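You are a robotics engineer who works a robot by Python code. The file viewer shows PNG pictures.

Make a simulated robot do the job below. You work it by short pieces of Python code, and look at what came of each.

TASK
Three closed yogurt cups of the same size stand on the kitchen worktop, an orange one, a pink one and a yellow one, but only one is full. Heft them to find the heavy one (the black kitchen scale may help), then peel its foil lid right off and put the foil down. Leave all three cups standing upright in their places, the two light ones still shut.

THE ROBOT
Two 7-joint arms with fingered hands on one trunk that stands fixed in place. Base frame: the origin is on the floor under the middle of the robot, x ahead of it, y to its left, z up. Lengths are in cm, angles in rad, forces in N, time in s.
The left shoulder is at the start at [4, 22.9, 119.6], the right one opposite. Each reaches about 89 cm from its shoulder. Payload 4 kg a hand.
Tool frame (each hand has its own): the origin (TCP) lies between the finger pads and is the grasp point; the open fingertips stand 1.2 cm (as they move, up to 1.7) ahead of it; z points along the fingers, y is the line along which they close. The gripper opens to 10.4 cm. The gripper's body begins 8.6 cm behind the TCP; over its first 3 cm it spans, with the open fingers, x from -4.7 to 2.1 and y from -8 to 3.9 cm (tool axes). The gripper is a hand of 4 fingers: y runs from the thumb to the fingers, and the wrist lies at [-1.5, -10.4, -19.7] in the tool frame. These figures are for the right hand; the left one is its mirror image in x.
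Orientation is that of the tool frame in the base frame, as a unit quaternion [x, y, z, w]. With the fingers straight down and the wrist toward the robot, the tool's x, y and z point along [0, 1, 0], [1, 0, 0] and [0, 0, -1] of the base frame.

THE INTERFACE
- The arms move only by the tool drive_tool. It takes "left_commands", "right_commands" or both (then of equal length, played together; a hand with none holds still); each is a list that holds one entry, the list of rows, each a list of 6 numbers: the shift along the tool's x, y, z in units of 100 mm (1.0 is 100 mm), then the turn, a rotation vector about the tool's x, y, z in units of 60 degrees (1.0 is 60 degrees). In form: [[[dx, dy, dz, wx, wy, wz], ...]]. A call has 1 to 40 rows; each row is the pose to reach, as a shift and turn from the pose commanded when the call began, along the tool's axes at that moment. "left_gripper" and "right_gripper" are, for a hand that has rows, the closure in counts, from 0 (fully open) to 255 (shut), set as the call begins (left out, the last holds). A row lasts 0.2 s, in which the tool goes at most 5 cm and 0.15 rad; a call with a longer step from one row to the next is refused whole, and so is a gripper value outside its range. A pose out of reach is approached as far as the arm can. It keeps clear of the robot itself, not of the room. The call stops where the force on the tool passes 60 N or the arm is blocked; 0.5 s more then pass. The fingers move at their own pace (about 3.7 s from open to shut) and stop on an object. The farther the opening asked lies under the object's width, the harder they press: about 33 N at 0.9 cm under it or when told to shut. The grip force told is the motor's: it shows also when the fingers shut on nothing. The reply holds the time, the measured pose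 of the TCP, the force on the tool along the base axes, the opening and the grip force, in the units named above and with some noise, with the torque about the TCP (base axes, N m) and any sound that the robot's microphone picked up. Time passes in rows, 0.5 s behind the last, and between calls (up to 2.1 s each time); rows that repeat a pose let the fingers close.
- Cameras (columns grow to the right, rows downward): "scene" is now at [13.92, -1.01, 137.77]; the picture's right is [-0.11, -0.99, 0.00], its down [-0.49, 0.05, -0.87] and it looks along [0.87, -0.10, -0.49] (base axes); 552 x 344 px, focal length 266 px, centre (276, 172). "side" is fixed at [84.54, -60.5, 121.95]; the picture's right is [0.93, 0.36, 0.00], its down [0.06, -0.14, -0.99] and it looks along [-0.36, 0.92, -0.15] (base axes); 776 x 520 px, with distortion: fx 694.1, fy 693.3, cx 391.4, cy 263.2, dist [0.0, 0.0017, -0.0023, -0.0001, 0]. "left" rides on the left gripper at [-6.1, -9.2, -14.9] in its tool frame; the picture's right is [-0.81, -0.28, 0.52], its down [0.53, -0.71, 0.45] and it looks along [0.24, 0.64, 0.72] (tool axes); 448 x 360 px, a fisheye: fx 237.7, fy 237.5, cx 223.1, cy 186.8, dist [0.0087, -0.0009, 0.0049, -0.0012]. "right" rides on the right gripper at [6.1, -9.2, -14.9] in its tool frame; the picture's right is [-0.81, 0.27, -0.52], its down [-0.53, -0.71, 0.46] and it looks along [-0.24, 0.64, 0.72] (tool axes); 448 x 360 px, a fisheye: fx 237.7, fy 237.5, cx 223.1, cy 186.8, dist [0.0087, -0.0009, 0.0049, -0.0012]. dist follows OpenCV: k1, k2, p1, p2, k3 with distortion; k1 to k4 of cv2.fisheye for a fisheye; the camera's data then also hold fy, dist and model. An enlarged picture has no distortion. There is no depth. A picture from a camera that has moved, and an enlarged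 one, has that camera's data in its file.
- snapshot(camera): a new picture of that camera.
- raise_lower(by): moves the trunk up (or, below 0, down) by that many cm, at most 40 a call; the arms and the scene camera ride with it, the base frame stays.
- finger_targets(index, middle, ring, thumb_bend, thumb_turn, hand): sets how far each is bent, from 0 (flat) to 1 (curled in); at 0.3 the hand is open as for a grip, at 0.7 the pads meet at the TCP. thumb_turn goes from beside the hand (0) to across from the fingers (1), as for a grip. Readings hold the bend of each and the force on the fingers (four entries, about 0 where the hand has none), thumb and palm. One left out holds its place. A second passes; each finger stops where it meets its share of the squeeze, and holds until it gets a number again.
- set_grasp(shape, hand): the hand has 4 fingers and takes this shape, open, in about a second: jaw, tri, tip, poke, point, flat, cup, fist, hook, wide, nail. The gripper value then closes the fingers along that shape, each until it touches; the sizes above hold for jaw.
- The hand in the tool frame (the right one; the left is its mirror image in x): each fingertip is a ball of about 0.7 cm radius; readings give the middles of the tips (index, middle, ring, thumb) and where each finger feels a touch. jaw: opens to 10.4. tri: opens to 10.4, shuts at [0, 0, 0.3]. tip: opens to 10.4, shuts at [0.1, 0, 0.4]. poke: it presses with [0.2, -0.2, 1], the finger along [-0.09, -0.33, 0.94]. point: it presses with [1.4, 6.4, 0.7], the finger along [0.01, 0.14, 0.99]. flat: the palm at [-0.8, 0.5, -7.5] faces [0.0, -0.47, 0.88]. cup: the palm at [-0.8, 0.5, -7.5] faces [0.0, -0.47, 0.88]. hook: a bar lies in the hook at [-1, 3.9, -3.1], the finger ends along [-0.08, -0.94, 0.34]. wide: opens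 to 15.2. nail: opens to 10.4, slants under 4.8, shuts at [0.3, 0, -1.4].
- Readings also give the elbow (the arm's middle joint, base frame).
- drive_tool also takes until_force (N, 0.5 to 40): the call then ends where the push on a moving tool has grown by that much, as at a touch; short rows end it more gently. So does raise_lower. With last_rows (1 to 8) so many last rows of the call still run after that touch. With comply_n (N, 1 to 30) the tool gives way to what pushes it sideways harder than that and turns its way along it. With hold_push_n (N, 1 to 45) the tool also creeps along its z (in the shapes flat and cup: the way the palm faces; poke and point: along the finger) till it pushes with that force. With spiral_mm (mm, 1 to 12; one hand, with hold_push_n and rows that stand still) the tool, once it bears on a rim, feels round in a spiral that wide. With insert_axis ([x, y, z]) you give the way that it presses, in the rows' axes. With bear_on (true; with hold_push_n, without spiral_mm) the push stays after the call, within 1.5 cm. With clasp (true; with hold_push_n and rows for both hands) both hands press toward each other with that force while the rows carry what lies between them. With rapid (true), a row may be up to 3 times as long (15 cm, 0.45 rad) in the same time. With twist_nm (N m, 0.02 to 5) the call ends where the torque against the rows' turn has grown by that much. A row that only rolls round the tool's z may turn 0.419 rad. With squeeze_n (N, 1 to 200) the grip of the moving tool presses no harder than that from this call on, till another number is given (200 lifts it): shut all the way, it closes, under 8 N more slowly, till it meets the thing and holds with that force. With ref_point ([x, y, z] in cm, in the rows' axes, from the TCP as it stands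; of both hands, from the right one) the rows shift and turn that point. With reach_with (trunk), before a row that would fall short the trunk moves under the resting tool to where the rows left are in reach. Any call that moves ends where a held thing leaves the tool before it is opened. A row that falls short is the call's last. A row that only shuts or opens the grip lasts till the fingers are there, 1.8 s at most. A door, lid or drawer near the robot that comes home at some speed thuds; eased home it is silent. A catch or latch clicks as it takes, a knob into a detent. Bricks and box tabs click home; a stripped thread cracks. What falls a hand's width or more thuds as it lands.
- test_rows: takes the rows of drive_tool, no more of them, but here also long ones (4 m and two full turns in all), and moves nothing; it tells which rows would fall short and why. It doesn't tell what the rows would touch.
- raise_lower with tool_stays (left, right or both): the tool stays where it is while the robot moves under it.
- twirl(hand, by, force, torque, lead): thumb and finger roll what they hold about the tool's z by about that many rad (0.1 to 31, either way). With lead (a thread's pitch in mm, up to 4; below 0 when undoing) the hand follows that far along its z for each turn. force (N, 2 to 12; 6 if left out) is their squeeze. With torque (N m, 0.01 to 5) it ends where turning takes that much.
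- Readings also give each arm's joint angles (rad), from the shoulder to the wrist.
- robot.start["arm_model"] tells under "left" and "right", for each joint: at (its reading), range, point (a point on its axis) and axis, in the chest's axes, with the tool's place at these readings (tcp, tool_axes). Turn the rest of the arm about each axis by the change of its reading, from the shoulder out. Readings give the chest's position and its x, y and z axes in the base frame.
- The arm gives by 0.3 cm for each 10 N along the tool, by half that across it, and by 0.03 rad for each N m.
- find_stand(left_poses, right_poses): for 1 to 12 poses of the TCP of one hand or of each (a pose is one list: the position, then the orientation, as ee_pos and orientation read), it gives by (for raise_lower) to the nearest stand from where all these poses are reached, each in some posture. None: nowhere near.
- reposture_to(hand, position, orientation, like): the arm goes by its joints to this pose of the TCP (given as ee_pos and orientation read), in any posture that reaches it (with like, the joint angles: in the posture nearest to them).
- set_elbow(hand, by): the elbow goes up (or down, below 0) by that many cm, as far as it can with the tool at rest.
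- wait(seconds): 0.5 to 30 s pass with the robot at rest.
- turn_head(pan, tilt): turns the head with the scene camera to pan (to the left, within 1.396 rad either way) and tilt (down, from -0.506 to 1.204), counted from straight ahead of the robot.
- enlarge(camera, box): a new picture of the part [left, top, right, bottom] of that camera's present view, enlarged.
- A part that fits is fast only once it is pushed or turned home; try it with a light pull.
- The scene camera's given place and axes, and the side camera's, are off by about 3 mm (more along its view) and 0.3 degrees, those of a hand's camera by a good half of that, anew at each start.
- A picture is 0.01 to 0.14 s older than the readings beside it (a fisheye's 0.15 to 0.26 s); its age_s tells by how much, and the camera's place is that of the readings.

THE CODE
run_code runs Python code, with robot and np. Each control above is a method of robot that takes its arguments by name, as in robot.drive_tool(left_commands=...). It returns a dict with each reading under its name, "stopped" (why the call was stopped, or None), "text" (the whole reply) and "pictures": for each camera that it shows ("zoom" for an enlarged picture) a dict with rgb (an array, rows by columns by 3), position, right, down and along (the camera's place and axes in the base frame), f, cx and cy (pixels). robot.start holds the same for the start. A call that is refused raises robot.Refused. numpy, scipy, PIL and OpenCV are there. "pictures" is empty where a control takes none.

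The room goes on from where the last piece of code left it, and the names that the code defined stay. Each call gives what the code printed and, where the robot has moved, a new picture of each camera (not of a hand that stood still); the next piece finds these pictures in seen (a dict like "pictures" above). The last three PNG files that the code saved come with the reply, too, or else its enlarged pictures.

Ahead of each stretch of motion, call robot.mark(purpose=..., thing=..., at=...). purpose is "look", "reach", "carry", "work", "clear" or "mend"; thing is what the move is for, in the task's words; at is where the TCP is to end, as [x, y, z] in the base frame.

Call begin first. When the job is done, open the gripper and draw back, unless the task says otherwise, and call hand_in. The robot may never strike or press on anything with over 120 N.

Request:
begin()

```text
The code runs in /workdir/runs/start0.
time_s: 0.0
left_ee_pos: [46.52, 28.46, 113.03]
left_orientation: [0.707, 0.708, 0.0, -0.001]
left_wrist_force: [-1.0, 0.5, 0.1]
left_torque: [0.0, 0.03, -0.01]
left_grip_width: 10.41
left_finger_force: 0.0
left_shape: jaw
left_bend: [0.3, 0.3, 0.3, 0.3, 0.97]
left_finger forces: [0.1, 0.0, 0.0, 0.0, 0.0, 0.0]
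left_fingertips: [[-0.56, 5.77, 0.28], [1.11, 5.86, 0.39], [2.83, 6.0, -0.03], [-0.01, -5.9, 0.21]]
left_joint angles: [1.389, 1.18, -0.874, 2.255, 1.283, -1.676, 0.953]
left_elbow: [19.32, 53.82, 119.16]
right_ee_pos: [59.21, -20.26, 118.33]
right_orientation: [0.707, 0.707, 0.0, 0.001]
right_wrist_force: [-0.5, -0.2, 1.0]
right_torque: [-0.02, -0.03, 0.0]
right_grip_width: 10.41
right_finger_force: 0.1
right_shape: jaw
right_bend: [0.3, 0.3, 0.3, 0.3, 0.97]
right_finger forces: [0.1, 0.0, 0.1, 0.0, 0.0, 0.0]
right_fingertips: [[0.55, 5.75, 0.27], [-1.14, 5.87, 0.39], [-2.68, 5.89, -0.05], [-0.04, -5.96, 0.16]]
right_joint angles: [1.784, 0.785, -1.29, 1.752, -1.885, 1.585, -2.222]
right_elbow: [29.75, -45.08, 126.15]
trunk travel left (down, up): [-40.2, 10.5]
chest position: [1.8, 0.02, 119.56]
chest axes: [[0.9999, 0.0001, -0.0136], [-0.0001, 1.0, 0.0], [0.0136, 0.0, 0.9999]]
head pan, tilt: [-0.112, 0.497]
at 0 s; pictures: scene, right, left, side
```

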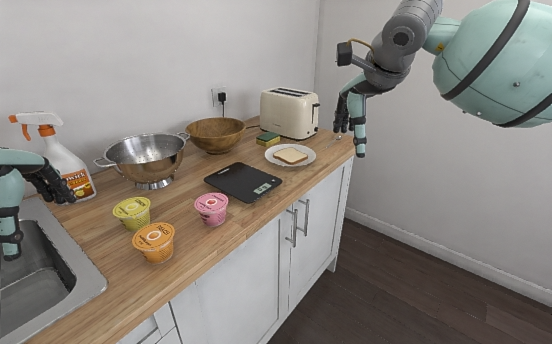

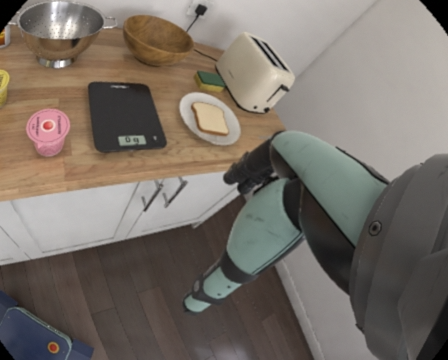

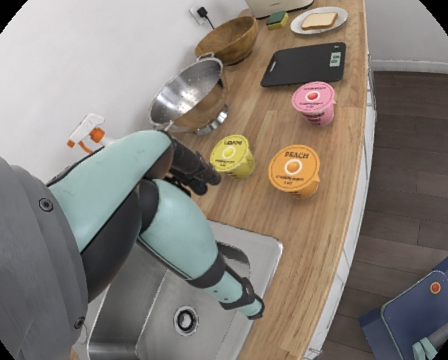

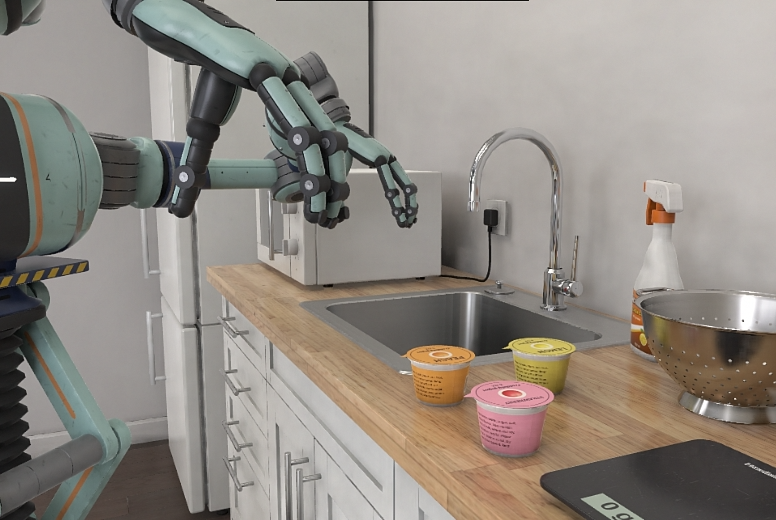

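```python
from PIL import Image
import json
print({k:v for k,v in robot.start.items() if k not in ('pictures','text')})
for k,p in robot.start['pictures'].items():
    print(k,{a:b for a,b in p.items() if a!='rgb'})
Z={}
Z['side']=robot.enlarge(camera='side',box=[385,320,595,470])['pictures']['zoom']
Z['scene']=robot.enlarge(camera='scene',box=[100,180,240,275])['pictures']['zoom']
Z['left']=robot.enlarge(camera='left',box=[200,70,350,210])['pictures']['zoom']
for k,p in Z.items():
    print(k,p['rgb'].shape,{a:b for a,b in p.items() if a!='rgb'})
```

```text
{'stopped': None, 'time_s': 0.0, 'left_ee_pos': [46.52, 28.46, 113.03], 'left_orientation': [0.707, 0.708, 0.0, -0.001], 'left_wrist_force': [-1.0, 0.5, 0.1], 'left_torque': [0.0, 0.03, -0.01], 'left_grip_width': 10.41, 'left_finger_force': 0.0, 'left_shape': 'jaw', 'left_bend': [0.3, 0.3, 0.3, 0.3, 0.97], 'left_finger forces': [0.1, 0.0, 0.0, 0.0, 0.0, 0.0], 'left_fingertips': [[-0.56, 5.77, 0.28], [1.11, 5.86, 0.39], [2.83, 6.0, -0.03], [-0.01, -5.9, 0.21]], 'left_joint angles': [1.389, 1.18, -0.874, 2.255, 1.283, -1.676, 0.953], 'left_elbow': [19.32, 53.82, 119.16], 'right_ee_pos': [59.21, -20.26, 118.33], 'right_orientation': [0.707, 0.707, 0.0, 0.001], 'right_wrist_force': [-0.5, -0.2, 1.0], 'right_torque': [-0.02, -0.03, 0.0], 'right_grip_width': 10.41, 'right_finger_force': 0.1, 'right_shape': 'jaw', 'right_bend': [0.3, 0.3, 0.3, 0.3, 0.97], 'right_finger forces': [0.1, 0.0, 0.1, 0.0, 0.0, 0.0], 'right_fingertips': [[0.55, 5.75, 0.27], [-1.14, 5.87, 0.39], [-2.68, 5.89, -0.05], [-0.04, -5.96, 0.16]], 'right_joint angles': [1.784, 0.785, -1.29, 1.752, -1.885, 1.585, -2.222], 'right_elbow': [29.75, -45.08, 126.15], 'trunk travel left (down, up)': [-40.2, 10.5], 'chest position': [1.8, 0.02, 119.56], 'chest axes':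 [[0.9999, 0.0001, -0.0136], [-0.0001, 1.0, 0.0], [0.0136, 0.0, 0.9999]], 'head pan, tilt': [-0.112, 0.497], 'arm_model': {'left': {'at': [1.38998, 1.18037, -0.87424, 2.25584, 1.28264, -1.67604, 0.95243], 'range': [[-1.15192, 2.96706], [-0.40143, 2.56563], [-2.56563, 2.56563], [0.03491, 2.51327], [-2.86234, 2.86234], [-2.00713, 2.00713], [-3.00197, 3.00197]], 'point': [[2.38, 15.79, 0.07], [2.38, 22.89, 0.07], [6.26, 32.45, -0.59], [17.76, 53.86, -0.55], [24.1, 47.29, 4.72], [32.4, 29.89, 14.13], [35.82, 29.9, 9.82]], 'axis': [[0.0, -1.0, 0.0], [0.1664, 0.0, 0.9861], [-0.3752, -0.9248, 0.0633], [0.4574, -0.2442, -0.8551], [-0.3869, 0.8111, -0.4386], [-0.6376, -0.579, -0.5081], [-0.6218, -0.0025, 0.7832]], 'slides': [False, False, False, False, False, False, False], 'tcp': [43.34, 28.45, -5.33], 'tool_axes': [[-0.0009, 1.0, 0.0025], [0.9997, 0.0009, 0.0253], [0.0253, 0.0025, -0.9997]]}, 'right': {'at': [1.78373, 0.7847, -1.2891, 1.75144, -1.88548, 1.58528, -2.2218], 'range': [[-1.15192, 2.96706], [-0.40143, 2.56563], [-2.56563, 2.56563], [0.03491, 2.51327], [-2.86234, 2.86234], [-2.00713, 2.00713], [-3.00197, 3.00197]], 'point': [[2.38, -15.79, 0.07], [2.38, -22.89, 0.07], [9.5, -30.19, 1.71], [27.95, -45.17, 6.83], [35.04, -38.88, 11.45], [45.03, -21.81, 19.77], [48.46, -21.82, 15.47]], 'axis': [[0.0, -1.0, 0.0], [0.2245, 0.0, -0.9745], [0.6895, -0.7066, 0.1588], [-0.407, -0.1967, 0.892], [0.4654, 0.7956, 0.3878], [-0.6214, 0.6057, -0.497], [0.6235, -0.0018, -0.7818]], 'slides': [False, False, False, False, False, False, False], 'tcp': [56.01, -20.35, 0.34], 'tool_axes': [[0.0008, 1.0, -0.0016], [0.9996, -0.0008, 0.0274], [0.0274, -0.0016, -0.9996]]}}}
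scene {'position': array([ 13.92,  -1.01, 137.77]), 'right': array([-0.1116, -0.9938,  0.0015]), 'down': array([-0.4856,  0.0532, -0.8726]), 'along': array([ 0.867 , -0.0981, -0.4885]), 'f': 266.0, 'cx': 276.0, 'cy': 172.0, 'age_s': 0.045}
right {'position': array([ 50.05, -14.1 , 133.16]), 'right': array([ 0.2749, -0.8095,  0.5187]), 'down': array([-0.7145, -0.533 , -0.4532]), 'along': array([ 0.6433, -0.2461, -0.725 ]), 'f': 237.7, 'cx': 223.1, 'cy': 186.8, 'fy': 237.5, 'dist': array([ 0.0087, -0.0009,  0.0049, -0.0012]), 'model': 'fisheye', 'age_s': 0.2}
left {'position': array([ 37.23,  22.24, 127.94]), 'right': array([-0.2744, -0.8098, -0.5186]), 'down': array([-0.7137,  0.533 , -0.4545]), 'along': array([ 0.6445,  0.2454, -0.7242]), 'f': 237.7, 'cx': 223.1, 'cy': 186.8, 'fy': 237.5, 'dist': array([ 0.0087, -0.0009,  0.0049, -0.0012]), 'model': 'fisheye', 'age_s': 0.189}
side {'position': array([ 84.54, -60.5 , 121.95]), 'right': array([0.9321, 0.3623, 0.    ]), 'down': array([ 0.0558, -0.1436, -0.9881]), 'along': array([-0.358 ,  0.9209, -0.1541]), 'f': 694.1, 'cx': 391.4, 'cy': 263.2, 'fy': 693.3, 'dist': array([ 0.    ,  0.0017, -0.0023, -0.0001,  0.    ]), 'model': 'radial', 'age_s': 0.04}
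side (519, 776, 3) {'position': array([ 84.54, -60.5 , 121.95]), 'right': array([0.9321, 0.3623, 0.    ]), 'down': array([ 0.0558, -0.1436, -0.9881]), 'along': array([-0.358 ,  0.9209, -0.1541]), 'f': 2393.1, 'cx': 47.5, 'cy': -196.3, 'age_s': 0.04}
scene (344, 552, 3) {'position': array([ 13.92,  -1.01, 137.77]), 'right': array([-0.1116, -0.9938,  0.0015]), 'down': array([-0.4856,  0.0532, -0.8726]), 'along': array([ 0.867 , -0.0981, -0.4885]), 'f': 963.1, 'cx': 659.8, 'cy': -29.0, 'age_s': 0.045}
left (448, 448, 3) {'position': array([ 37.23,  22.24, 127.94]), 'right': array([-0.2744, -0.8098, -0.5186]), 'down': array([-0.7137,  0.533 , -0.4545]), 'along': array([ 0.6445,  0.2454, -0.7242]), 'f': 593.9, 'cx': 62.8, 'cy': 369.0, 'age_s': 0.189}
at 0 s; pictures: 002_zoom.png, 003_zoom.png, 004_zoom.png
```

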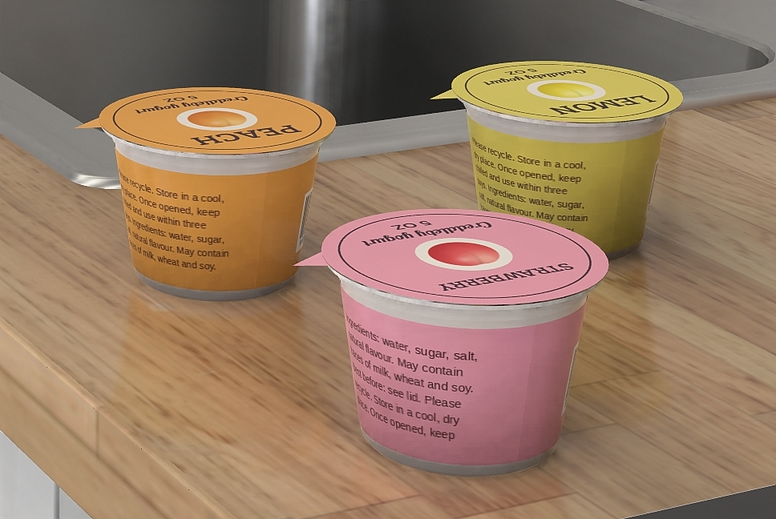

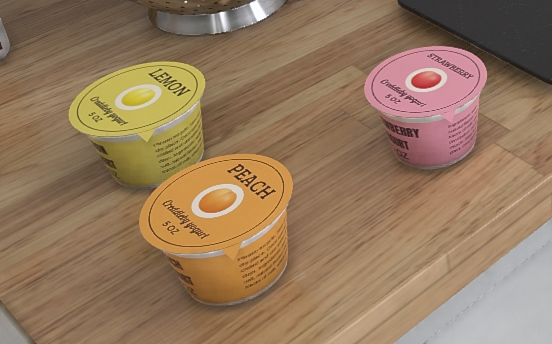

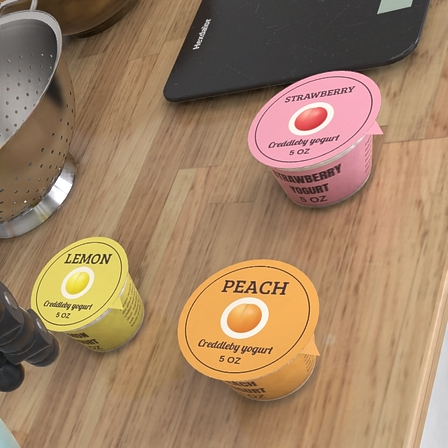

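```python
import cv2
from scipy.spatial.transform import Rotation as Rot
from scipy.optimize import least_squares
np.set_printoptions(precision=3,suppress=True,linewidth=160)
def ray(p,u,v):
    f=p['f'];fy=p.get('fy',f)
    K=np.array([[f,0,p['cx']],[0,fy,p['cy']],[0,0,1.]])
    pt=np.array([[[u,v]]],float)
    if p.get('model')=='fisheye': x,y=cv2.fisheye.undistortPoints(pt,K,np.array(p['dist']))[0,0]
    elif p.get('model')=='radial': x,y=cv2.undistortPoints(pt,K,np.array(p['dist']))[0,0]
    else: x,y=(u-p['cx'])/f,(v-p['cy'])/fy
    d=p['right']*x+p['down']*y+p['along']
    return np.array(p['position']),d/np.linalg.norm(d)
def proj(p,X):
    X=np.atleast_2d(X).astype(float)-p['position']
    c=np.c_[X@p['right'],X@p['down'],X@p['along']]
    f=p['f'];fy=p.get('fy',f)
    K=np.array([[f,0,p['cx']],[0,fy,p['cy']],[0,0,1.]])
    if p.get('model')=='fisheye': return cv2.fisheye.projectPoints(c[None],np.zeros(3),np.zeros(3),K,np.array(p['dist']))[0][0]
    if p.get('model')=='radial': return cv2.projectPoints(c,np.zeros(3),np.zeros(3),K,np.array(p['dist']))[0][:,0]
    return np.c_[c[:,0]/c[:,2]*f+p['cx'],c[:,1]/c[:,2]*fy+p['cy']]
def tri(obs):
    A=np.zeros((3,3));b=np.zeros(3);rs=[ray(*o) for o in obs]
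    for o,d in rs:
        M=np.eye(3)-np.outer(d,d);A+=M;b+=M@o
    X=np.linalg.solve(A,b)
    return X,np.array([np.linalg.norm(np.cross(X-o,d)) for o,d in rs])
def onz(p,u,v,z):
    o,d=ray(p,u,v);return o+d*(z-o[2])/d[2]
S,C,L=Z['side'],Z['scene'],Z['left']
print('orange',tri([(S,217,120),(C,218,201),(L,243,318)]))
print('pink',tri([(S,464,255),(C,426,80),(L,311,118)]))
print('yellow',tri([(S,567,91),(C,138,96),(L,78,282)]))
print('orange tab',tri([(S,76,127),(C,235,262),(L,321,356)]))
print('pink tab',tri([(S,293,265),(C,451,127),(L,383,134)]))
print('yellow tab',tri([(S,430,98),(C,146,145),(L,124,311)]))
Z['r']=robot.enlarge(camera='right',box=[0,70,180,190])['pictures']['zoom']
Z['sc2']=robot.enlarge(camera='scene',box=[160,140,330,250])['pictures']['zoom']
Z['hand']=robot.enlarge(camera='side',box=[140,20,440,250])['pictures']['zoom']
```

```text
orange (array([59.927, 20.398, 97.338]), array([0.276, 0.327, 0.18 ]))
pink (array([71.203,  9.172, 97.365]), array([0.236, 0.239, 0.067]))
yellow (array([71.159, 28.783, 97.412]), array([0.282, 0.381, 0.181]))
orange tab (array([55.152, 18.227, 97.069]), array([0.141, 0.266, 0.178]))
pink tab (array([66.369,  7.117, 97.015]), array([0.144, 0.063, 0.087]))
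yellow tab (array([66.286, 26.746, 97.056]), array([0.148, 0.273, 0.181]))
at 0 s; pictures: 005_zoom.png, 006_zoom.png, 007_zoom.png
```

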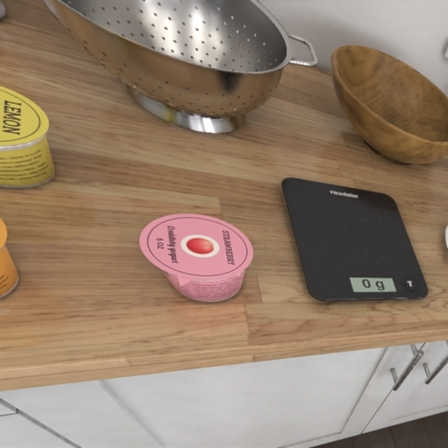

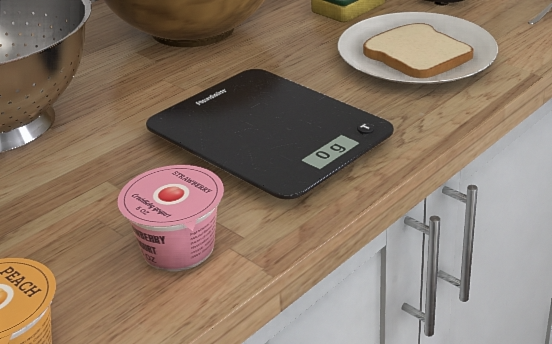

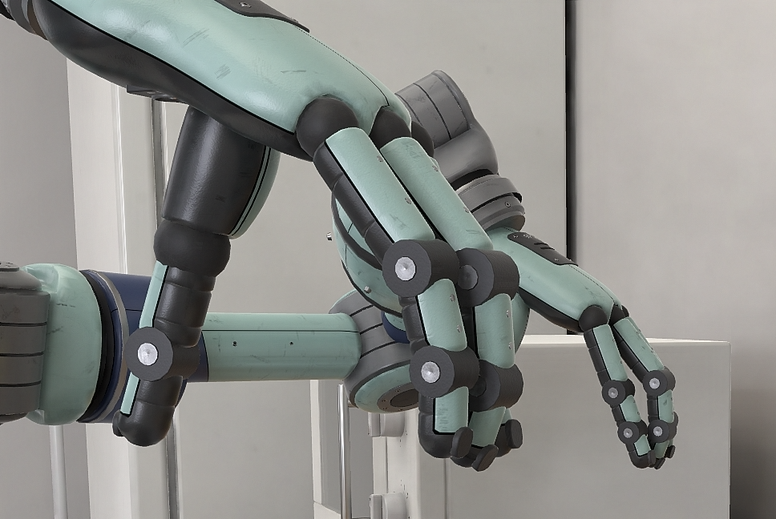

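```python
Z['so']=robot.enlarge(camera='side',box=[385,335,495,415])['pictures']['zoom']
Z['sp']=robot.enlarge(camera='side',box=[450,372,570,464])['pictures']['zoom']
Z['lo']=robot.enlarge(camera='left',box=[262,138,330,206])['pictures']['zoom']
```

```text
at 0 s; pictures: 008_zoom.png, 009_zoom.png, 010_zoom.png
```

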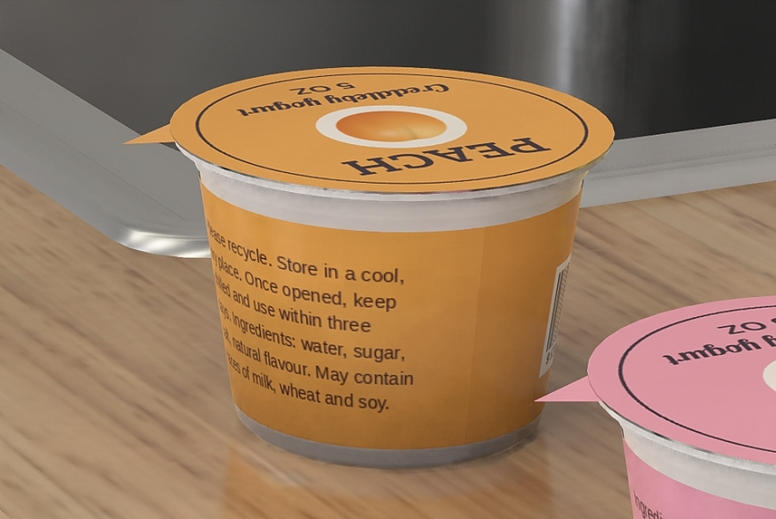

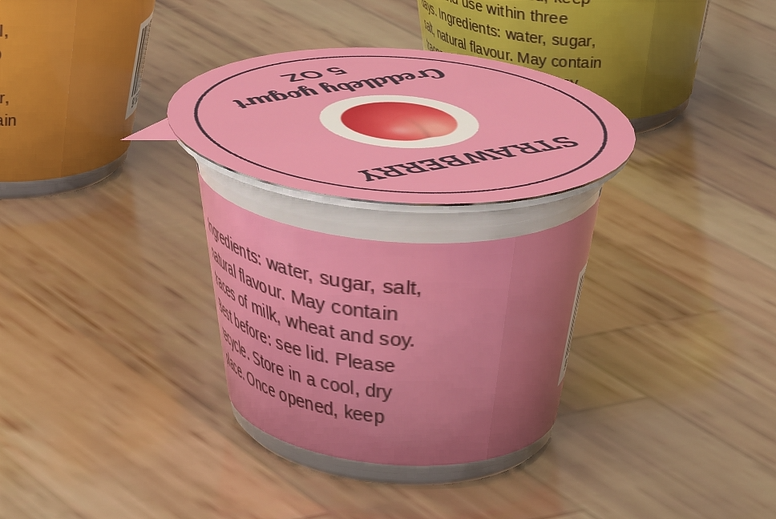

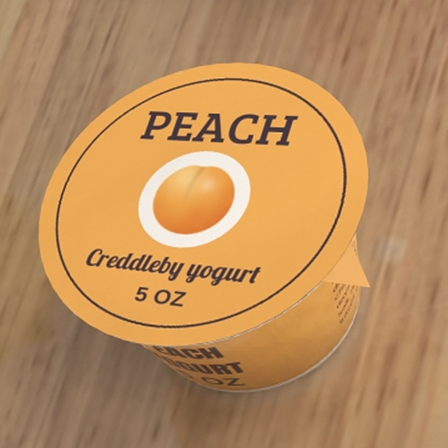

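```python
so,sp,lo=Z['so'],Z['sp'],Z['lo']
def circfit(P):
    P=np.array(P)[:,:2];A=np.c_[2*P,np.ones(len(P))];s=np.linalg.lstsq(A,(P**2).sum(1),rcond=None)[0]
    r=np.sqrt(s[2]+s[0]**2+s[1]**2);return s[:2],r,np.linalg.norm(P-s[:2],axis=1)-r
zt=97.35
P=[onz(lo,*uv,zt) for uv in [(39,240),(368,175),(235,62),(175,346),(80,130),(330,280),(70,307)]]
print(circfit(P)); c=circfit(P)[0]
for uv in [(370,287),(327,282),(353,236)]:
    X=onz(lo,*uv,zt);print(X,np.linalg.norm(X[:2]-c),np.degrees(np.arctan2(*(X[:2]-c)[::-1])))
P=[onz(so,*uv,zt) for uv in [(170,124),(614,135),(380,67),(400,192)]]
print(circfit(P)); c=circfit(P)[0]
X=onz(so,123,144,zt);print(X,np.linalg.norm(X[:2]-c),np.degrees(np.arctan2(*(X[:2]-c)[::-1])))
def silh(p,u,v,c):
    o,d=ray(p,u,v);t=np.dot(c-o[:2],d[:2])/np.dot(d[:2],d[:2]);X=o+t*d;return np.linalg.norm(X[:2]-c),X[2]
for uv in [(199,172),(584,185),(235,412),(540,425)]: print(silh(so,*uv,c))
for z in [90.5,91,91.5,92]: 
    X=onz(so,390,467,z);print(z,np.linalg.norm(X[:2]-c))
P=[onz(sp,*uv,zt) for uv in [(167,110),(636,140),(370,48),(430,204)]]
print(circfit(P)); c=circfit(P)[0]
for uv in [(197,165),(601,190),(231,420),(554,435)]: print(silh(sp,*uv,c))
for z in [90.5,91,91.5,92]: 
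    X=onz(sp,400,485,z);print(z,np.linalg.norm(X[:2]-c))
print('pink 4 view',tri([(S,464,255),(C,426,80),(L,311,118),(Z['r'],200,245)]))
print('pink tab 4 view',tri([(S,293,265),(C,451,127),(L,383,134),(Z['r'],180,287)]))
sc=robot.start['pictures']['scene']
print('edge',[onz(sc,*uv,91.2) for uv in [(119,341),(170,295),(250,232),(355,150)]])
print('scale',[onz(Z['sc2'],*uv,93) for uv in [(145,122),(255,66),(398,124),(288,199)]])
print('colander',[onz(sc,*uv,91.2) for uv in [(153,182),(150,190)]], 'sink corner',onz(sc,107,286,91.2),onz(sc,38,196,91.2))
print(tri([(sc,95,162),(robot.start['pictures']['left'],212,53)]),tri([(sc,190,134),(robot.start['pictures']['left'],212,53)]))
```

```text
(array([59.82 , 20.475]), np.float64(4.334539563098662), array([-0.019, -0.077, -0.031, -0.014,  0.079,  0.11 , -0.051]))
[54.9   18.419 97.35 ] 5.331984597781236 -157.3254614581079
[55.61  19.118 97.35 ] 4.4229918552926515 -162.13658758635228
[56.339 17.998 97.35 ] 4.2719710760181995 -144.57503043763435
(array([59.916, 19.754]), np.float64(4.243755464089929), array([ 0.018,  0.018, -0.017, -0.019]))
[55.512 16.788 97.35 ] 5.310402267448108 -146.0409920449411
(np.float64(3.697855980866742), np.float64(96.41040237404036))
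(np.float64(3.70794527632185), np.float64(96.31672646728879))
(np.float64(2.975964162266696), np.float64(91.56855881114674))
(np.float64(2.9443001823833392), np.float64(91.46096097151184))
90.5 0.055816230654842126
91 1.3593366095527766
91.5 2.693100757287497
92 4.027170528311495
(array([71.133,  8.696]), np.float64(4.259933501993168), array([ 0.019,  0.019, -0.018, -0.02 ]))
(np.float64(3.7013841370828744), np.float64(96.33599793404065))
(np.float64(3.6883569010585906), np.float64(96.3387841441057))
(np.float64(2.9709807562345745), np.float64(91.32912774505675))
(np.float64(2.9986113975045163), np.float64(91.50252326510403))
90.5 0.6280255372231766
91 1.7171312777750303
91.5 2.823436999871294
92 3.9324529338303633
pink 4 view (array([71.213,  9.114, 97.32 ]), array([0.19 , 0.284, 0.111, 0.167]))
pink tab 4 view (array([66.4  ,  7.027, 96.952]), array([0.118, 0.142, 0.146, 0.219]))
edge [array([41.776, 22.292, 91.2  ]), array([49.76 , 15.817, 91.2  ]), array([66.122, -0.26 , 91.2  ]), array([111.791, -45.538,  91.2  ])]
scale [array([91.305, 14.347, 93.   ]), array([103.148,   3.001,  93.   ]), array([ 87.996, -12.044,  93.   ]), array([75.94, -0.28, 93.  ])]
colander [array([94.245, 31.414, 91.2  ]), array([89.264, 30.949, 91.2  ])] sink corner [53.282 28.984 91.2  ] [89.523 64.179 91.2  ]
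(array([ 51.453,  21.412, 121.326]), array([1.274, 1.274])) (array([105.39 ,  19.294, 103.09 ]), array([0.385, 0.385]))
at 0 s; pictures: none, as the robot has not moved
```

```python
from scipy.spatial.transform import Slerp
last=robot.start
def pose(h,r=None):
    r=r or last
    return np.array(r[h+'_ee_pos'],float),Rot.from_quat(r[h+'_orientation'])
def tips(h,r=None):
    r=r or last;p,R=pose(h,r);return p+R.apply(np.array(r[h+'_fingertips']))
def hd(a): a=np.radians(a);return np.array([np.cos(a),np.sin(a),0])
UP=np.array([0,0,1.])
def Ryz(y,z):
    z=z/np.linalg.norm(z);y=y-z*(y@z);y/=np.linalg.norm(y);return Rot.from_matrix(np.c_[np.cross(y,z),y,z])
def Rhold(yh,pitch): # left hand: y horizontal at heading yh, fingers pitched down by pitch
    p=np.radians(pitch);return Ryz(hd(yh),hd(yh-90)*np.cos(p)-UP*np.sin(p))
def Rpinch(h,pitch):
    p=np.radians(pitch);return Ryz(hd(h)*np.sin(p)+UP*np.cos(p),hd(h)*np.cos(p)-UP*np.sin(p))
AM=robot.start['arm_model']
def fk(h,q,dz=0,full=False):
    m=AM[h];R=np.eye(3);t=np.zeros(3);pts=[]
    for i in range(7):
        p=np.array(m['point'][i]);a=np.array(m['axis'][i]);pts.append(R@p+t)
        Ri=Rot.from_rotvec(a/np.linalg.norm(a)*(q[i]-m['at'][i])).as_matrix()
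        t=t+R@(p-Ri@p);R=R@Ri
    Cx=np.array(last['chest axes']).T;c=np.array(last['chest position'])+[0,0,dz]
    P=Cx@(R@np.array(m['tcp'])+t)+c;RR=Rot.from_matrix(Cx@R@np.array(m['tool_axes']).T)
    if full: return P,RR,np.array([Cx@p+c for p in pts])
    return P,RR
def ik(h,P,R,q0=None,dz=0,w=0.05):
    q0=np.array(q0 if q0 is not None else last[h+'_joint angles']);rg=np.array(AM[h]['range'])
    def f(q):
        p,r=fk(h,q,dz);return np.r_[p-P,20*(r*R.inv()).as_rotvec(),w*(q-q0)]
    s=least_squares(f,np.clip(q0,rg[:,0]+.03,rg[:,1]-.03),bounds=(rg[:,0]+.02,rg[:,1]-.02))
    return s.x,np.linalg.norm(s.fun[:6]),fk(h,s.x,dz,True)[2]
CUP={'orange':np.array([59.92,20.38]),'pink':np.array([71.2,9.14]),'yellow':np.array([71.16,28.78])}
for h in ['left','right']: print(fk(h,last[h+'_joint angles'],0,True)[::2],pose(h)[0])
for n,c in CUP.items():
    for nm,h,P,R in [('Ltop','left',np.r_[c,95.3],Rhold(-20,90)),('Lhold','left',np.r_[c,95.3],Rhold(-20,35)),('Rtop','right',np.r_[c,95.3],Rpinch(70,90)),('Rpinch','right',np.r_[c,97.2]+hd(-154)*5,Rpinch(26,30))]:
        for dz in [0,-10]:
            q,e,pts=ik(h,P,R,dz=dz);print(n,nm,dz,q,round(e,2),'elbow',pts[3].round(0),'wrist',pts[5].round(0))
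im=Z['hand']['rgb'].copy()
for h in ['left','right']:
    for u,v in proj(Z['hand'],tips(h)): cv2.circle(im,(int(u),int(v)),4,(255,0,0),1)
Image.fromarray(im).save('a.png')
```

```text
(array([ 45.07 ,  28.469, 113.611]), array([[  4.179,  15.81 , 119.598],
       [  4.178,  22.91 , 119.598],
       [  8.051,  32.469, 118.88 ],
       [ 19.555,  53.876, 118.752],
       [ 25.975,  47.312, 123.933],
       [ 34.419,  29.921, 133.23 ],
       [ 37.775,  29.929, 128.87 ]])) [ 46.52  28.46 113.03]
(array([ 57.795, -20.324, 119.113]), array([[  4.182, -15.77 , 119.598],
       [  4.183, -22.87 , 119.598],
       [ 11.323, -30.171, 121.142],
       [ 29.837, -45.155, 126.012],
       [ 36.99 , -38.86 , 130.529],
       [ 47.091, -21.782, 138.696],
       [ 50.46 , -21.792, 134.348]])) [ 59.21 -20.26 118.33]
orange Ltop 0 [ 1.141  0.835 -1.115  1.763  1.001 -1.176  0.526] 0.0 elbow [ 28.  47. 110.] wrist [ 51.  25. 115.]
orange Ltop -10 [ 1.304  0.814 -1.041  1.759  1.132 -1.361  0.499] 0.0 elbow [ 29.  46. 104.] wrist [ 51.  25. 115.]
orange Lhold 0 [ 0.744  0.691 -0.509  1.297  1.789 -1.166  0.08 ] 0.0 elbow [ 25.  44. 101.] wrist [ 56.  40. 105.]
orange Lhold -10 [ 0.897  0.748 -0.525  1.389  1.802 -1.233  0.277] 0.0 elbow [26. 45. 95.] wrist [ 56.  40. 105.]
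orange Rtop 0 [ 1.638 -0.075 -1.856  1.128 -1.571  0.647 -2.982] 3.58 elbow [ 38. -17. 121.] wrist [ 53.  10. 114.]
orange Rtop -10 [ 1.719 -0.043 -1.66   1.153 -1.571  0.844 -2.982] 3.97 elbow [ 38. -18. 114.] wrist [ 53.  10. 114.]
orange Rpinch 0 [ 1.952 -0.381 -2.447  1.716 -2.842  1.428 -0.56 ] 4.77 elbow [ 34.  -8. 129.] wrist [ 35.  10. 103.]
orange Rpinch -10 [ 2.208 -0.381 -2.438  1.826 -2.842  1.387 -0.45 ] 2.08 elbow [ 31.  -8. 126.] wrist [ 35.   9. 100.]
pink Ltop 0 [ 1.296  0.367 -1.195  1.16   0.978 -1.11   0.411] 0.0 elbow [ 36.  33. 112.] wrist [ 62.  14. 115.]
pink Ltop -10 [ 1.444  0.355 -1.144  1.155  1.059 -1.265  0.385] 0.0 elbow [ 37.  32. 107.] wrist [ 62.  14. 115.]
pink Lhold 0 [ 1.111  0.253 -0.585  0.598  1.658 -1.156 -0.131] 0.0 elbow [ 36.  30. 107.] wrist [ 67.  29. 105.]
pink Lhold -10 [ 1.205  0.318 -0.623  0.773  1.645 -1.213  0.105] 0.0 elbow [ 36.  32. 100.] wrist [ 67.  29. 105.]
pink Rtop 0 [ 1.703  0.077 -2.044  1.115 -1.571  0.453 -2.982] 7.89 elbow [ 39. -23. 123.] wrist [ 58.  -0. 113.]
pink Rtop -10 [ 1.783  0.13  -1.852  1.157 -1.571  0.651 -2.982] 8.48 elbow [ 38. -24. 116.] wrist [ 58.  -0. 113.]
pink Rpinch 0 [ 0.548  0.115 -0.613  1.493 -2.842  0.206 -2.982] 3.5 elbow [ 24. -25.  92.] wrist [50. -8. 98.]
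pink Rpinch -10 [ 0.647  0.081 -0.546  1.652 -2.842  0.48  -2.982] 3.22 elbow [ 27. -24.  84.] wrist [50. -8. 99.]
yellow Ltop 0 [ 1.225  0.673 -1.046  1.14   1.185 -1.077  0.019] 0.0 elbow [ 32.  42. 111.] wrist [ 62.  34. 115.]
yellow Ltop -10 [ 1.382  0.663 -1.01   1.135  1.218 -1.254  0.024] 0.0 elbow [ 33.  42. 106.] wrist [ 62.  34. 115.]
yellow Lhold 0 [ 1.279  0.436 -0.731  0.184  1.929 -1.356 -0.489] 2.08 elbow [ 36.  36. 113.] wrist [ 64.  47. 106.]
yellow Lhold -10 [ 1.429  0.438 -0.642  0.185  1.784 -1.469 -0.355] 1.19 elbow [ 36.  36. 107.] wrist [ 65.  48. 106.]
yellow Rtop 0 [ 1.571 -0.356 -1.967  0.639 -1.571  0.462 -2.982] 10.02 elbow [ 35.  -8. 118.] wrist [ 56.  15. 112.]
yellow Rtop -10 [ 1.697 -0.32  -1.81   0.69  -1.571  0.601 -2.982] 10.2 elbow [ 36.  -9. 113.] wrist [ 56.  15. 111.]
yellow Rpinch 0 [ 1.737 -0.381 -2.327  1.097 -2.842  0.907 -0.913] 6.42 elbow [ 35.  -8. 123.] wrist [ 47.  16. 106.]
yellow Rpinch -10 [ 1.92  -0.381 -2.324  1.181 -2.842  0.939 -0.831] 3.62 elbow [ 34.  -8. 118.] wrist [ 46.  16. 102.]
at 0 s; pictures: a.png
```

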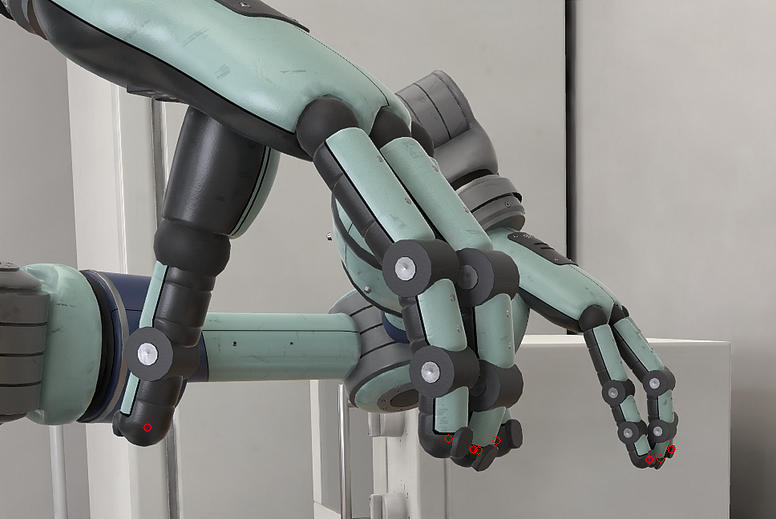

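```python
CMD={h:pose(h) for h in ['left','right']}
def show(r,hs=('left','right')):
    print('t',r['time_s'],'stopped',r['stopped'])
    for h in hs:
        print(h,{k[len(h)+1:]:v for k,v in r.items() if k.startswith(h+'_')})
    ex={k:v for k,v in r.items() if not k.startswith(('left_','right_')) and k not in ('text','pictures','time_s','stopped','chest axes','head pan, tilt')}
    print(ex)
def path(start,wps,v=3.5,w=0.12,blend=4,acc=1.0,vend=0.4):
    W=[start]+wps;P=np.array([a[0] for a in W]);n=len(W)
    sl=Slerp(np.arange(n),Rot.concatenate([a[1] for a in W]))
    Q=np.c_[P,np.arange(n)];pts=[Q[0]]
    for i in range(1,n-1):
        l0=np.linalg.norm(P[i]-P[i-1]);l1=np.linalg.norm(P[i+1]-P[i])
        a=Q[i]+(Q[i-1]-Q[i])*min(.5,blend/max(l0,1e-6));b=Q[i]+(Q[i+1]-Q[i])*min(.5,blend/max(l1,1e-6))
        pts+=list(np.linspace(pts[-1],a,30)[1:])
        pts+=[(1-t)**2*a+2*t*(1-t)*Q[i]+t*t*b for t in np.linspace(0,1,30)[1:]]
    pts+=list(np.linspace(pts[-1],Q[-1],30)[1:]);pts=np.array(pts)
    RR=sl(np.clip(pts[:,3],0,n-1))
    ds=np.maximum(np.linalg.norm(np.diff(pts[:,:3],axis=0),axis=1),(RR[1:]*RR[:-1].inv()).magnitude()*v/w)+1e-9
    s=np.r_[0,np.cumsum(ds)];N=1
    while True:
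        k=np.arange(N);st=np.minimum(v,np.minimum(acc*(k+1),vend+acc*.6*(N-1-k)))
        if st.sum()>=s[-1]: break
        N+=1
    ss=np.cumsum(st)/st.sum()*s[-1]
    o=np.array([np.interp(ss,s,pts[:,j]) for j in range(4)]).T
    return [(a[:3],sl(np.clip(a[3],0,n-1))) for a in o]
def rows(h,ps):
    p0,R0=CMD[h]
    return [[list(map(float,np.r_[R0.inv().apply(p-p0)/10,(R0.inv()*R).as_rotvec()/np.radians(60)])) for p,R in ps]]
def drive(left=None,right=None,quiet=False,**kw):
    global last
    d={h:list(p) for h,p in (('left',left),('right',right)) if p is not None}
    n=max(len(p) for p in d.values())
    for h in d: d[h]+=[d[h][-1]]*(n-len(d[h]));kw[h+'_commands']=rows(h,d[h])
    r=robot.drive_tool(**kw);last=r
    for h in d: CMD[h]=pose(h,r) if r['stopped'] else d[h][-1]
    if not quiet: show(r,list(d))
    return r
def mark(p,t,at): robot.mark(purpose=p,thing=t,at=[float(round(x,1)) for x in at])
Rt=Rhold(-20,90)
def gtop(n): return np.r_[CUP[n],96.0]-Rt.apply([0.5,0,0])
g=gtop('orange')
ps=path(CMD['left'],[(g+[0,0,8],Rt),(g,Rt)])
print(len(ps),robot.test_rows(left_commands=rows('left',ps))['text'])
mark('reach','orange yogurt cup',g)
r=drive(left=ps+[ps[-1]]*3,left_gripper=0)
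print(r['text'])
```

```text
12 every row is in reach
left fingertips at the last pose, as now bent (base frame): [[64.7, 17.4, 95.7], [65.4, 18.9, 95.6], [66.1, 20.5, 96.0], [53.9, 22.0, 95.8]]
t 3.9 stopped None
left {'ee_pos': [59.39, 19.99, 96.04], 'orientation': [0.819, 0.574, -0.001, -0.002], 'wrist_force': [-0.4, 0.3, 0.7], 'mean force': [0.06, -0.1, -0.04], 'torque': [-0.02, -0.02, 0.03], 'grip_width': 10.39, 'finger_force': 0.0, 'shape': 'jaw', 'bend': [0.3, 0.3, 0.3, 0.3, 0.97], 'finger forces': [0.0, 0.1, 0.0, 0.0, 0.1, 0.1], 'fingertips': [[-0.56, 5.77, 0.28], [1.11, 5.86, 0.39], [2.83, 6.0, -0.03], [-0.01, -5.9, 0.21]], 'joint angles': [1.136, 0.857, -1.086, 1.845, 0.99, -1.225, 0.565], 'elbow': [26.99, 47.29, 110.61]}
{"left joints allow a turn about the tool's z of": [2.967, -2.793], 'trunk travel left (down, up)': [-40.2, 10.5], 'chest position': [1.81, 0.02, 119.6]}
time_s: 3.9
left_ee_pos: [59.39, 19.99, 96.04]
left_orientation: [0.819, 0.574, -0.001, -0.002]
left_wrist_force: [-0.4, 0.3, 0.7]
left_mean force: [0.06, -0.1, -0.04]
left_torque: [-0.02, -0.02, 0.03]
left_grip_width: 10.39
left_finger_force: 0.0
left_shape: jaw
left_bend: [0.3, 0.3, 0.3, 0.3, 0.97]
left_finger forces: [0.0, 0.1, 0.0, 0.0, 0.1, 0.1]
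left_fingertips: [[-0.56, 5.77, 0.28], [1.11, 5.86, 0.39], [2.83, 6.0, -0.03], [-0.01, -5.9, 0.21]]
left_joint angles: [1.136, 0.857, -1.086, 1.845, 0.99, -1.225, 0.565]
left_elbow: [26.99, 47.29, 110.61]
right_ee_pos: [59.2, -20.33, 118.19]
right_orientation: [0.708, 0.706, 0.0, 0.001]
right_wrist_force: [0.9, -0.5, -0.2]
right_mean force: [0.13, 0.1, -0.1]
right_torque: [-0.03, -0.02, -0.01]
right_grip_width: 10.41
right_finger_force: 0.2
right_shape: jaw
right_bend: [0.3, 0.3, 0.3, 0.3, 0.97]
right_finger forces: [0.1, 0.0, 0.0, 0.0, 0.1, 0.0]
right_fingertips: [[0.55, 5.75, 0.27], [-1.14, 5.87, 0.39], [-2.68, 5.89, -0.05], [-0.04, -5.96, 0.16]]
right_joint angles: [1.782, 0.787, -1.29, 1.754, -1.885, 1.585, -2.222]
right_elbow: [29.83, -45.15, 126.1]
left joints allow a turn about the tool's z of: [2.967, -2.793]
trunk travel left (down, up): [-40.2, 10.5]
chest position: [1.81, 0.02, 119.6]
chest axes: [[0.9999, 0.0001, -0.0136], [-0.0001, 1.0, 0.0], [0.0136, 0.0, 0.9999]]
head pan, tilt: [-0.112, 0.497]
at 4 s; pictures: scene, left, side
```

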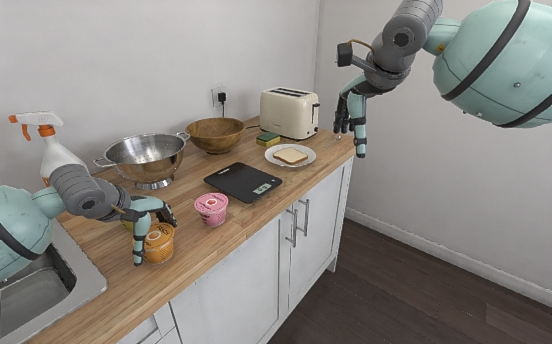

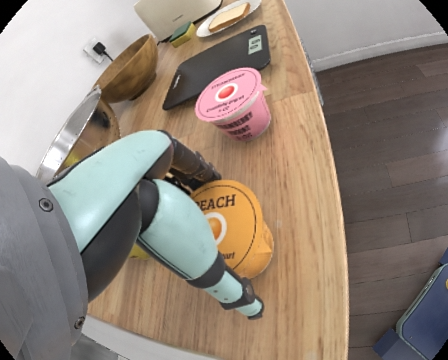

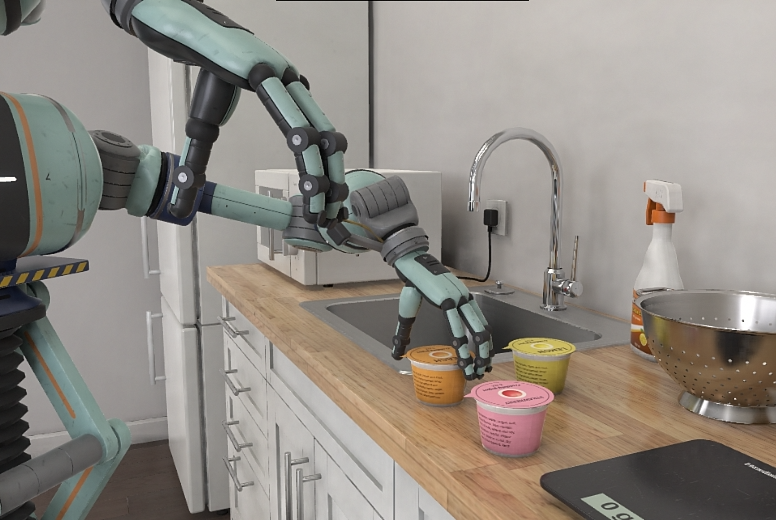

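```python
def sync(h): CMD[h]=pose(h)
CMD['left']=(pose('left')[0],Rt)
mark('reach','orange yogurt cup',g)
r=drive(left=[(g,Rt)]*6,left_gripper=255,squeeze_n=6)
z=robot.enlarge(camera='side',box=[370,290,550,420])
z=robot.enlarge(camera='left',box=[160,140,310,330])
```

```text
t 5.6 stopped None
left {'ee_pos': [59.89, 19.97, 96.19], 'orientation': [0.819, 0.574, -0.001, -0.002], 'wrist_force': [0.4, 0.3, 0.0], 'mean force': [0.11, 0.06, -0.09], 'torque': [-0.01, -0.03, 0.03], 'grip_width': 7.42, 'finger_force': 5.9, 'shape': 'jaw', 'bend': [0.43, 0.42, 0.46, 0.41, 0.99], 'finger forces': [3.4, 0.8, 1.4, 0.1, 5.6, 0.0], 'fingertips': [[-0.6, 4.21, 0.39], [1.11, 4.3, 0.41], [2.67, 3.89, 0.02], [-0.13, -4.42, 0.28]], 'touch': [[-0.63, 4.02, -0.84], [0.99, 3.74, 0.29], [2.61, 3.82, -0.81], [0.17, -4.01, -0.8]], 'joint angles': [1.14, 0.848, -1.086, 1.827, 0.991, -1.223, 0.557], 'elbow': [27.31, 47.03, 110.68]}
{"left joints allow a turn about the tool's z of": [2.269, -2.967], 'trunk travel left (down, up)': [-40.2, 10.5], 'chest position': [1.82, 0.02, 119.6]}
at 6 s; pictures: scene, left, side, 015_zoom.png, 016_zoom.png
```

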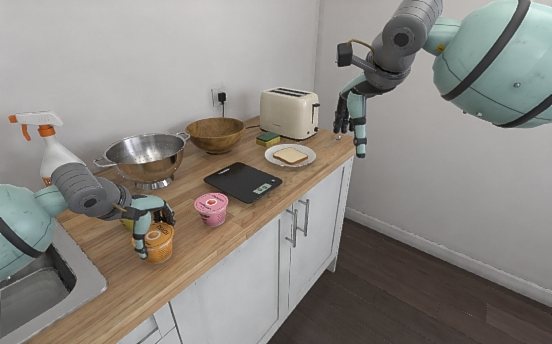

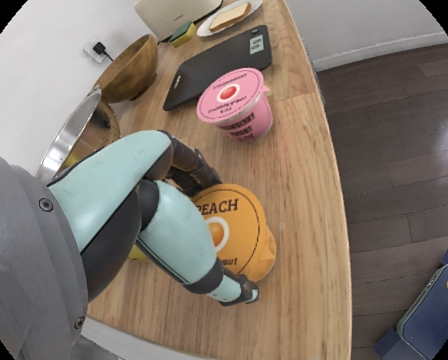

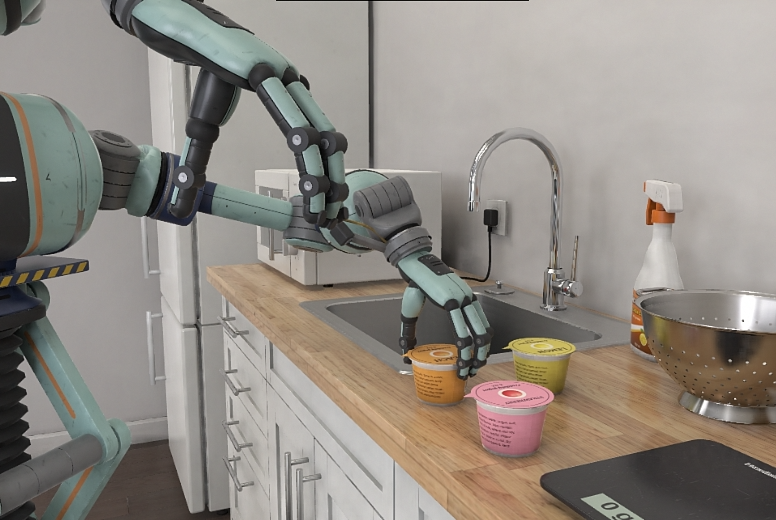

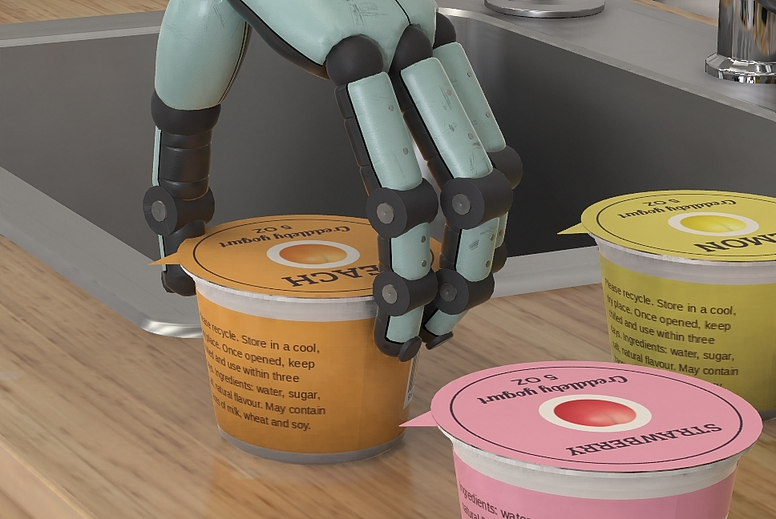

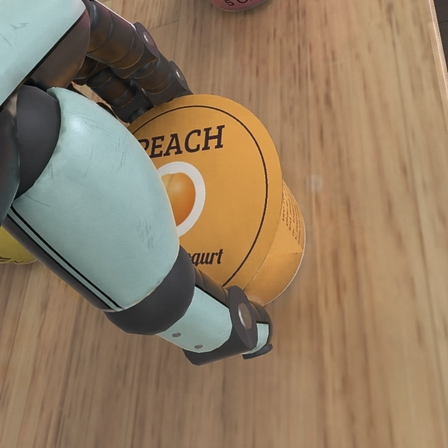

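```python
W={}
mark('work','orange yogurt cup (heft it)',g+[0,0,4])
r=drive(left=path(CMD['left'],[(g+[0,0,4],Rt)],v=1.5,acc=.6))
last=robot.wait(seconds=1.5);show(last,['left']);W['orange']=last
```

```text
t 7.0 stopped None
left {'ee_pos': [59.84, 19.81, 99.95], 'orientation': [0.819, 0.574, -0.001, -0.002], 'wrist_force': [-0.7, -0.3, 0.2], 'torque': [-0.02, 0.02, -0.03], 'grip_width': 7.0, 'finger_force': 6.4, 'shape': 'jaw', 'bend': [0.44, 0.43, 0.46, 0.42, 0.99], 'finger forces': [3.6, 1.5, 1.2, 0.0, 6.1, 0.0], 'fingertips': [[-0.65, 4.15, 0.36], [1.06, 4.26, 0.39], [2.78, 3.92, 0.07], [0.02, -4.42, 0.34]], 'touch': [[-0.56, 3.85, -0.78], [1.05, 3.7, 0.27], [2.58, 3.68, -0.85], [0.09, -4.11, -0.91]], 'joint angles': [1.204, 0.84, -1.052, 1.833, 1.047, -1.3, 0.548], 'elbow': [27.84, 46.95, 111.85]}
{"left joints allow a turn about the tool's z of": [2.094, -2.967], 'trunk travel left (down, up)': [-40.2, 10.5], 'chest position': [1.82, 0.01, 119.6]}
t 8.5 stopped None
left {'ee_pos': [59.84, 19.83, 99.93], 'orientation': [0.819, 0.574, -0.001, -0.002], 'wrist_force': [-0.5, -0.3, -0.9], 'mean force': [-0.06, 0.12, -0.14], 'torque': [0.01, -0.03, 0.01], 'grip_width': 7.15, 'finger_force': 5.9, 'shape': 'jaw', 'bend': [0.44, 0.43, 0.46, 0.41, 0.99], 'finger forces': [3.9, 1.7, 1.3, 0.0, 6.4, 0.1], 'fingertips': [[-0.65, 4.15, 0.36], [1.06, 4.26, 0.39], [2.78, 3.92, 0.07], [-0.09, -4.42, 0.35]], 'touch': [[-0.64, 4.02, -0.75], [1.06, 3.7, 0.27], [2.55, 3.71, -0.8], [0.06, -4.12, -0.82]], 'joint angles': [1.203, 0.84, -1.052, 1.833, 1.047, -1.3, 0.548], 'elbow': [27.84, 46.95, 111.85]}
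{'trunk travel left (down, up)': [-40.2, 10.5], 'chest position': [1.82, 0.02, 119.6]}
at 8 s; pictures: scene, left, side
```

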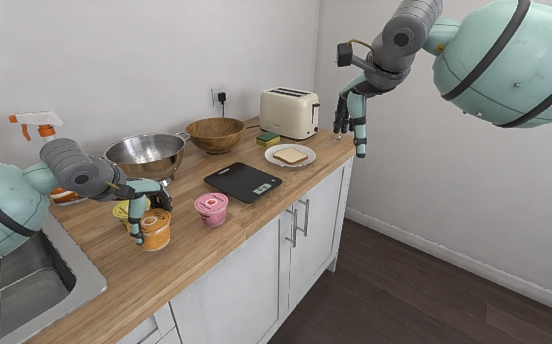

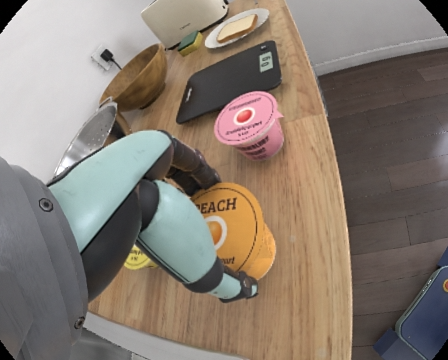

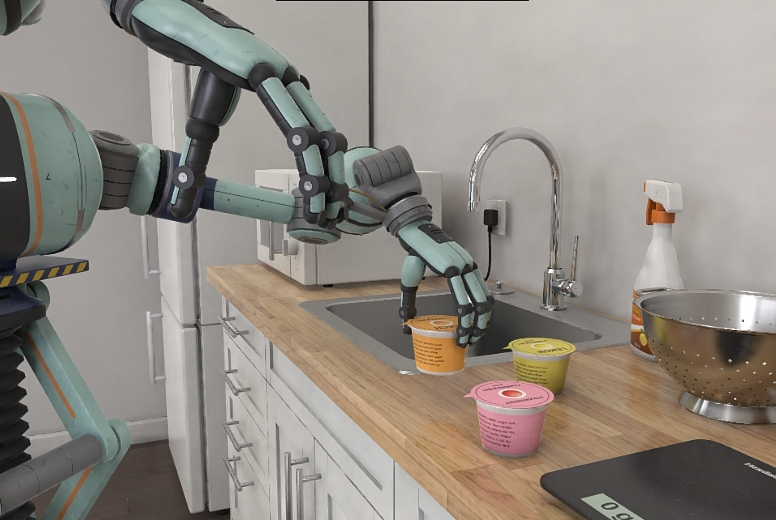

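```python
mark('carry','orange yogurt cup',g+[0,0,.1])
r=drive(left=path(CMD['left'],[(g+[0,0,.08],Rt)],v=1.2,acc=.5,vend=.15))
mark('clear','orange yogurt cup',g+[0,0,.1])
r=drive(left=[CMD['left']],left_gripper=0)
z=robot.enlarge(camera='side',box=[385,320,595,470])
```

```text
t 10.4 stopped None
left {'ee_pos': [59.78, 19.86, 96.07], 'orientation': [0.819, 0.574, -0.001, -0.002], 'wrist_force': [-0.5, 0.4, 0.3], 'torque': [0.03, -0.01, 0.04], 'grip_width': 6.97, 'finger_force': 5.9, 'shape': 'jaw', 'bend': [0.44, 0.43, 0.46, 0.43, 0.99], 'finger forces': [3.6, 1.7, 1.3, 0.1, 6.2, 0.0], 'fingertips': [[-0.65, 4.15, 0.36], [1.06, 4.26, 0.39], [2.78, 3.92, 0.07], [0.0, -4.38, 0.32]], 'touch': [[-0.48, 3.97, -0.88], [1.01, 3.72, 0.24], [2.6, 3.88, -0.89], [0.05, -4.08, -0.87]], 'joint angles': [1.131, 0.843, -1.072, 1.829, 0.988, -1.232, 0.555], 'elbow': [27.13, 47.08, 110.51]}
{"left joints allow a turn about the tool's z of": [2.269, -2.967], 'trunk travel left (down, up)': [-40.2, 10.5], 'chest position': [1.82, 0.02, 119.6]}
t 11.9 stopped None
left {'ee_pos': [59.83, 19.87, 96.08], 'orientation': [0.819, 0.574, -0.001, -0.002], 'wrist_force': [-0.6, -0.6, -0.4], 'mean force': [0.25, 0.05, -0.25], 'torque': [0.01, 0.0, 0.02], 'grip_width': 10.18, 'finger_force': 0.0, 'shape': 'jaw', 'bend': [0.31, 0.3, 0.3, 0.33, 0.97], 'finger forces': [0.1, 0.1, 0.1, 0.1, 0.0, 0.0], 'fingertips': [[-0.59, 5.77, 0.3], [1.17, 5.91, 0.41], [2.83, 5.89, 0.01], [0.05, -5.87, 0.22]], 'joint angles': [1.131, 0.843, -1.072, 1.827, 0.988, -1.232, 0.553], 'elbow': [27.11, 46.84, 110.47]}
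{"left joints allow a turn about the tool's z of": [2.269, -2.967], 'trunk travel left (down, up)': [-40.2, 10.5], 'chest position': [1.82, 0.02, 119.6]}
at 12 s; pictures: scene, left, side, 023_zoom.png
```

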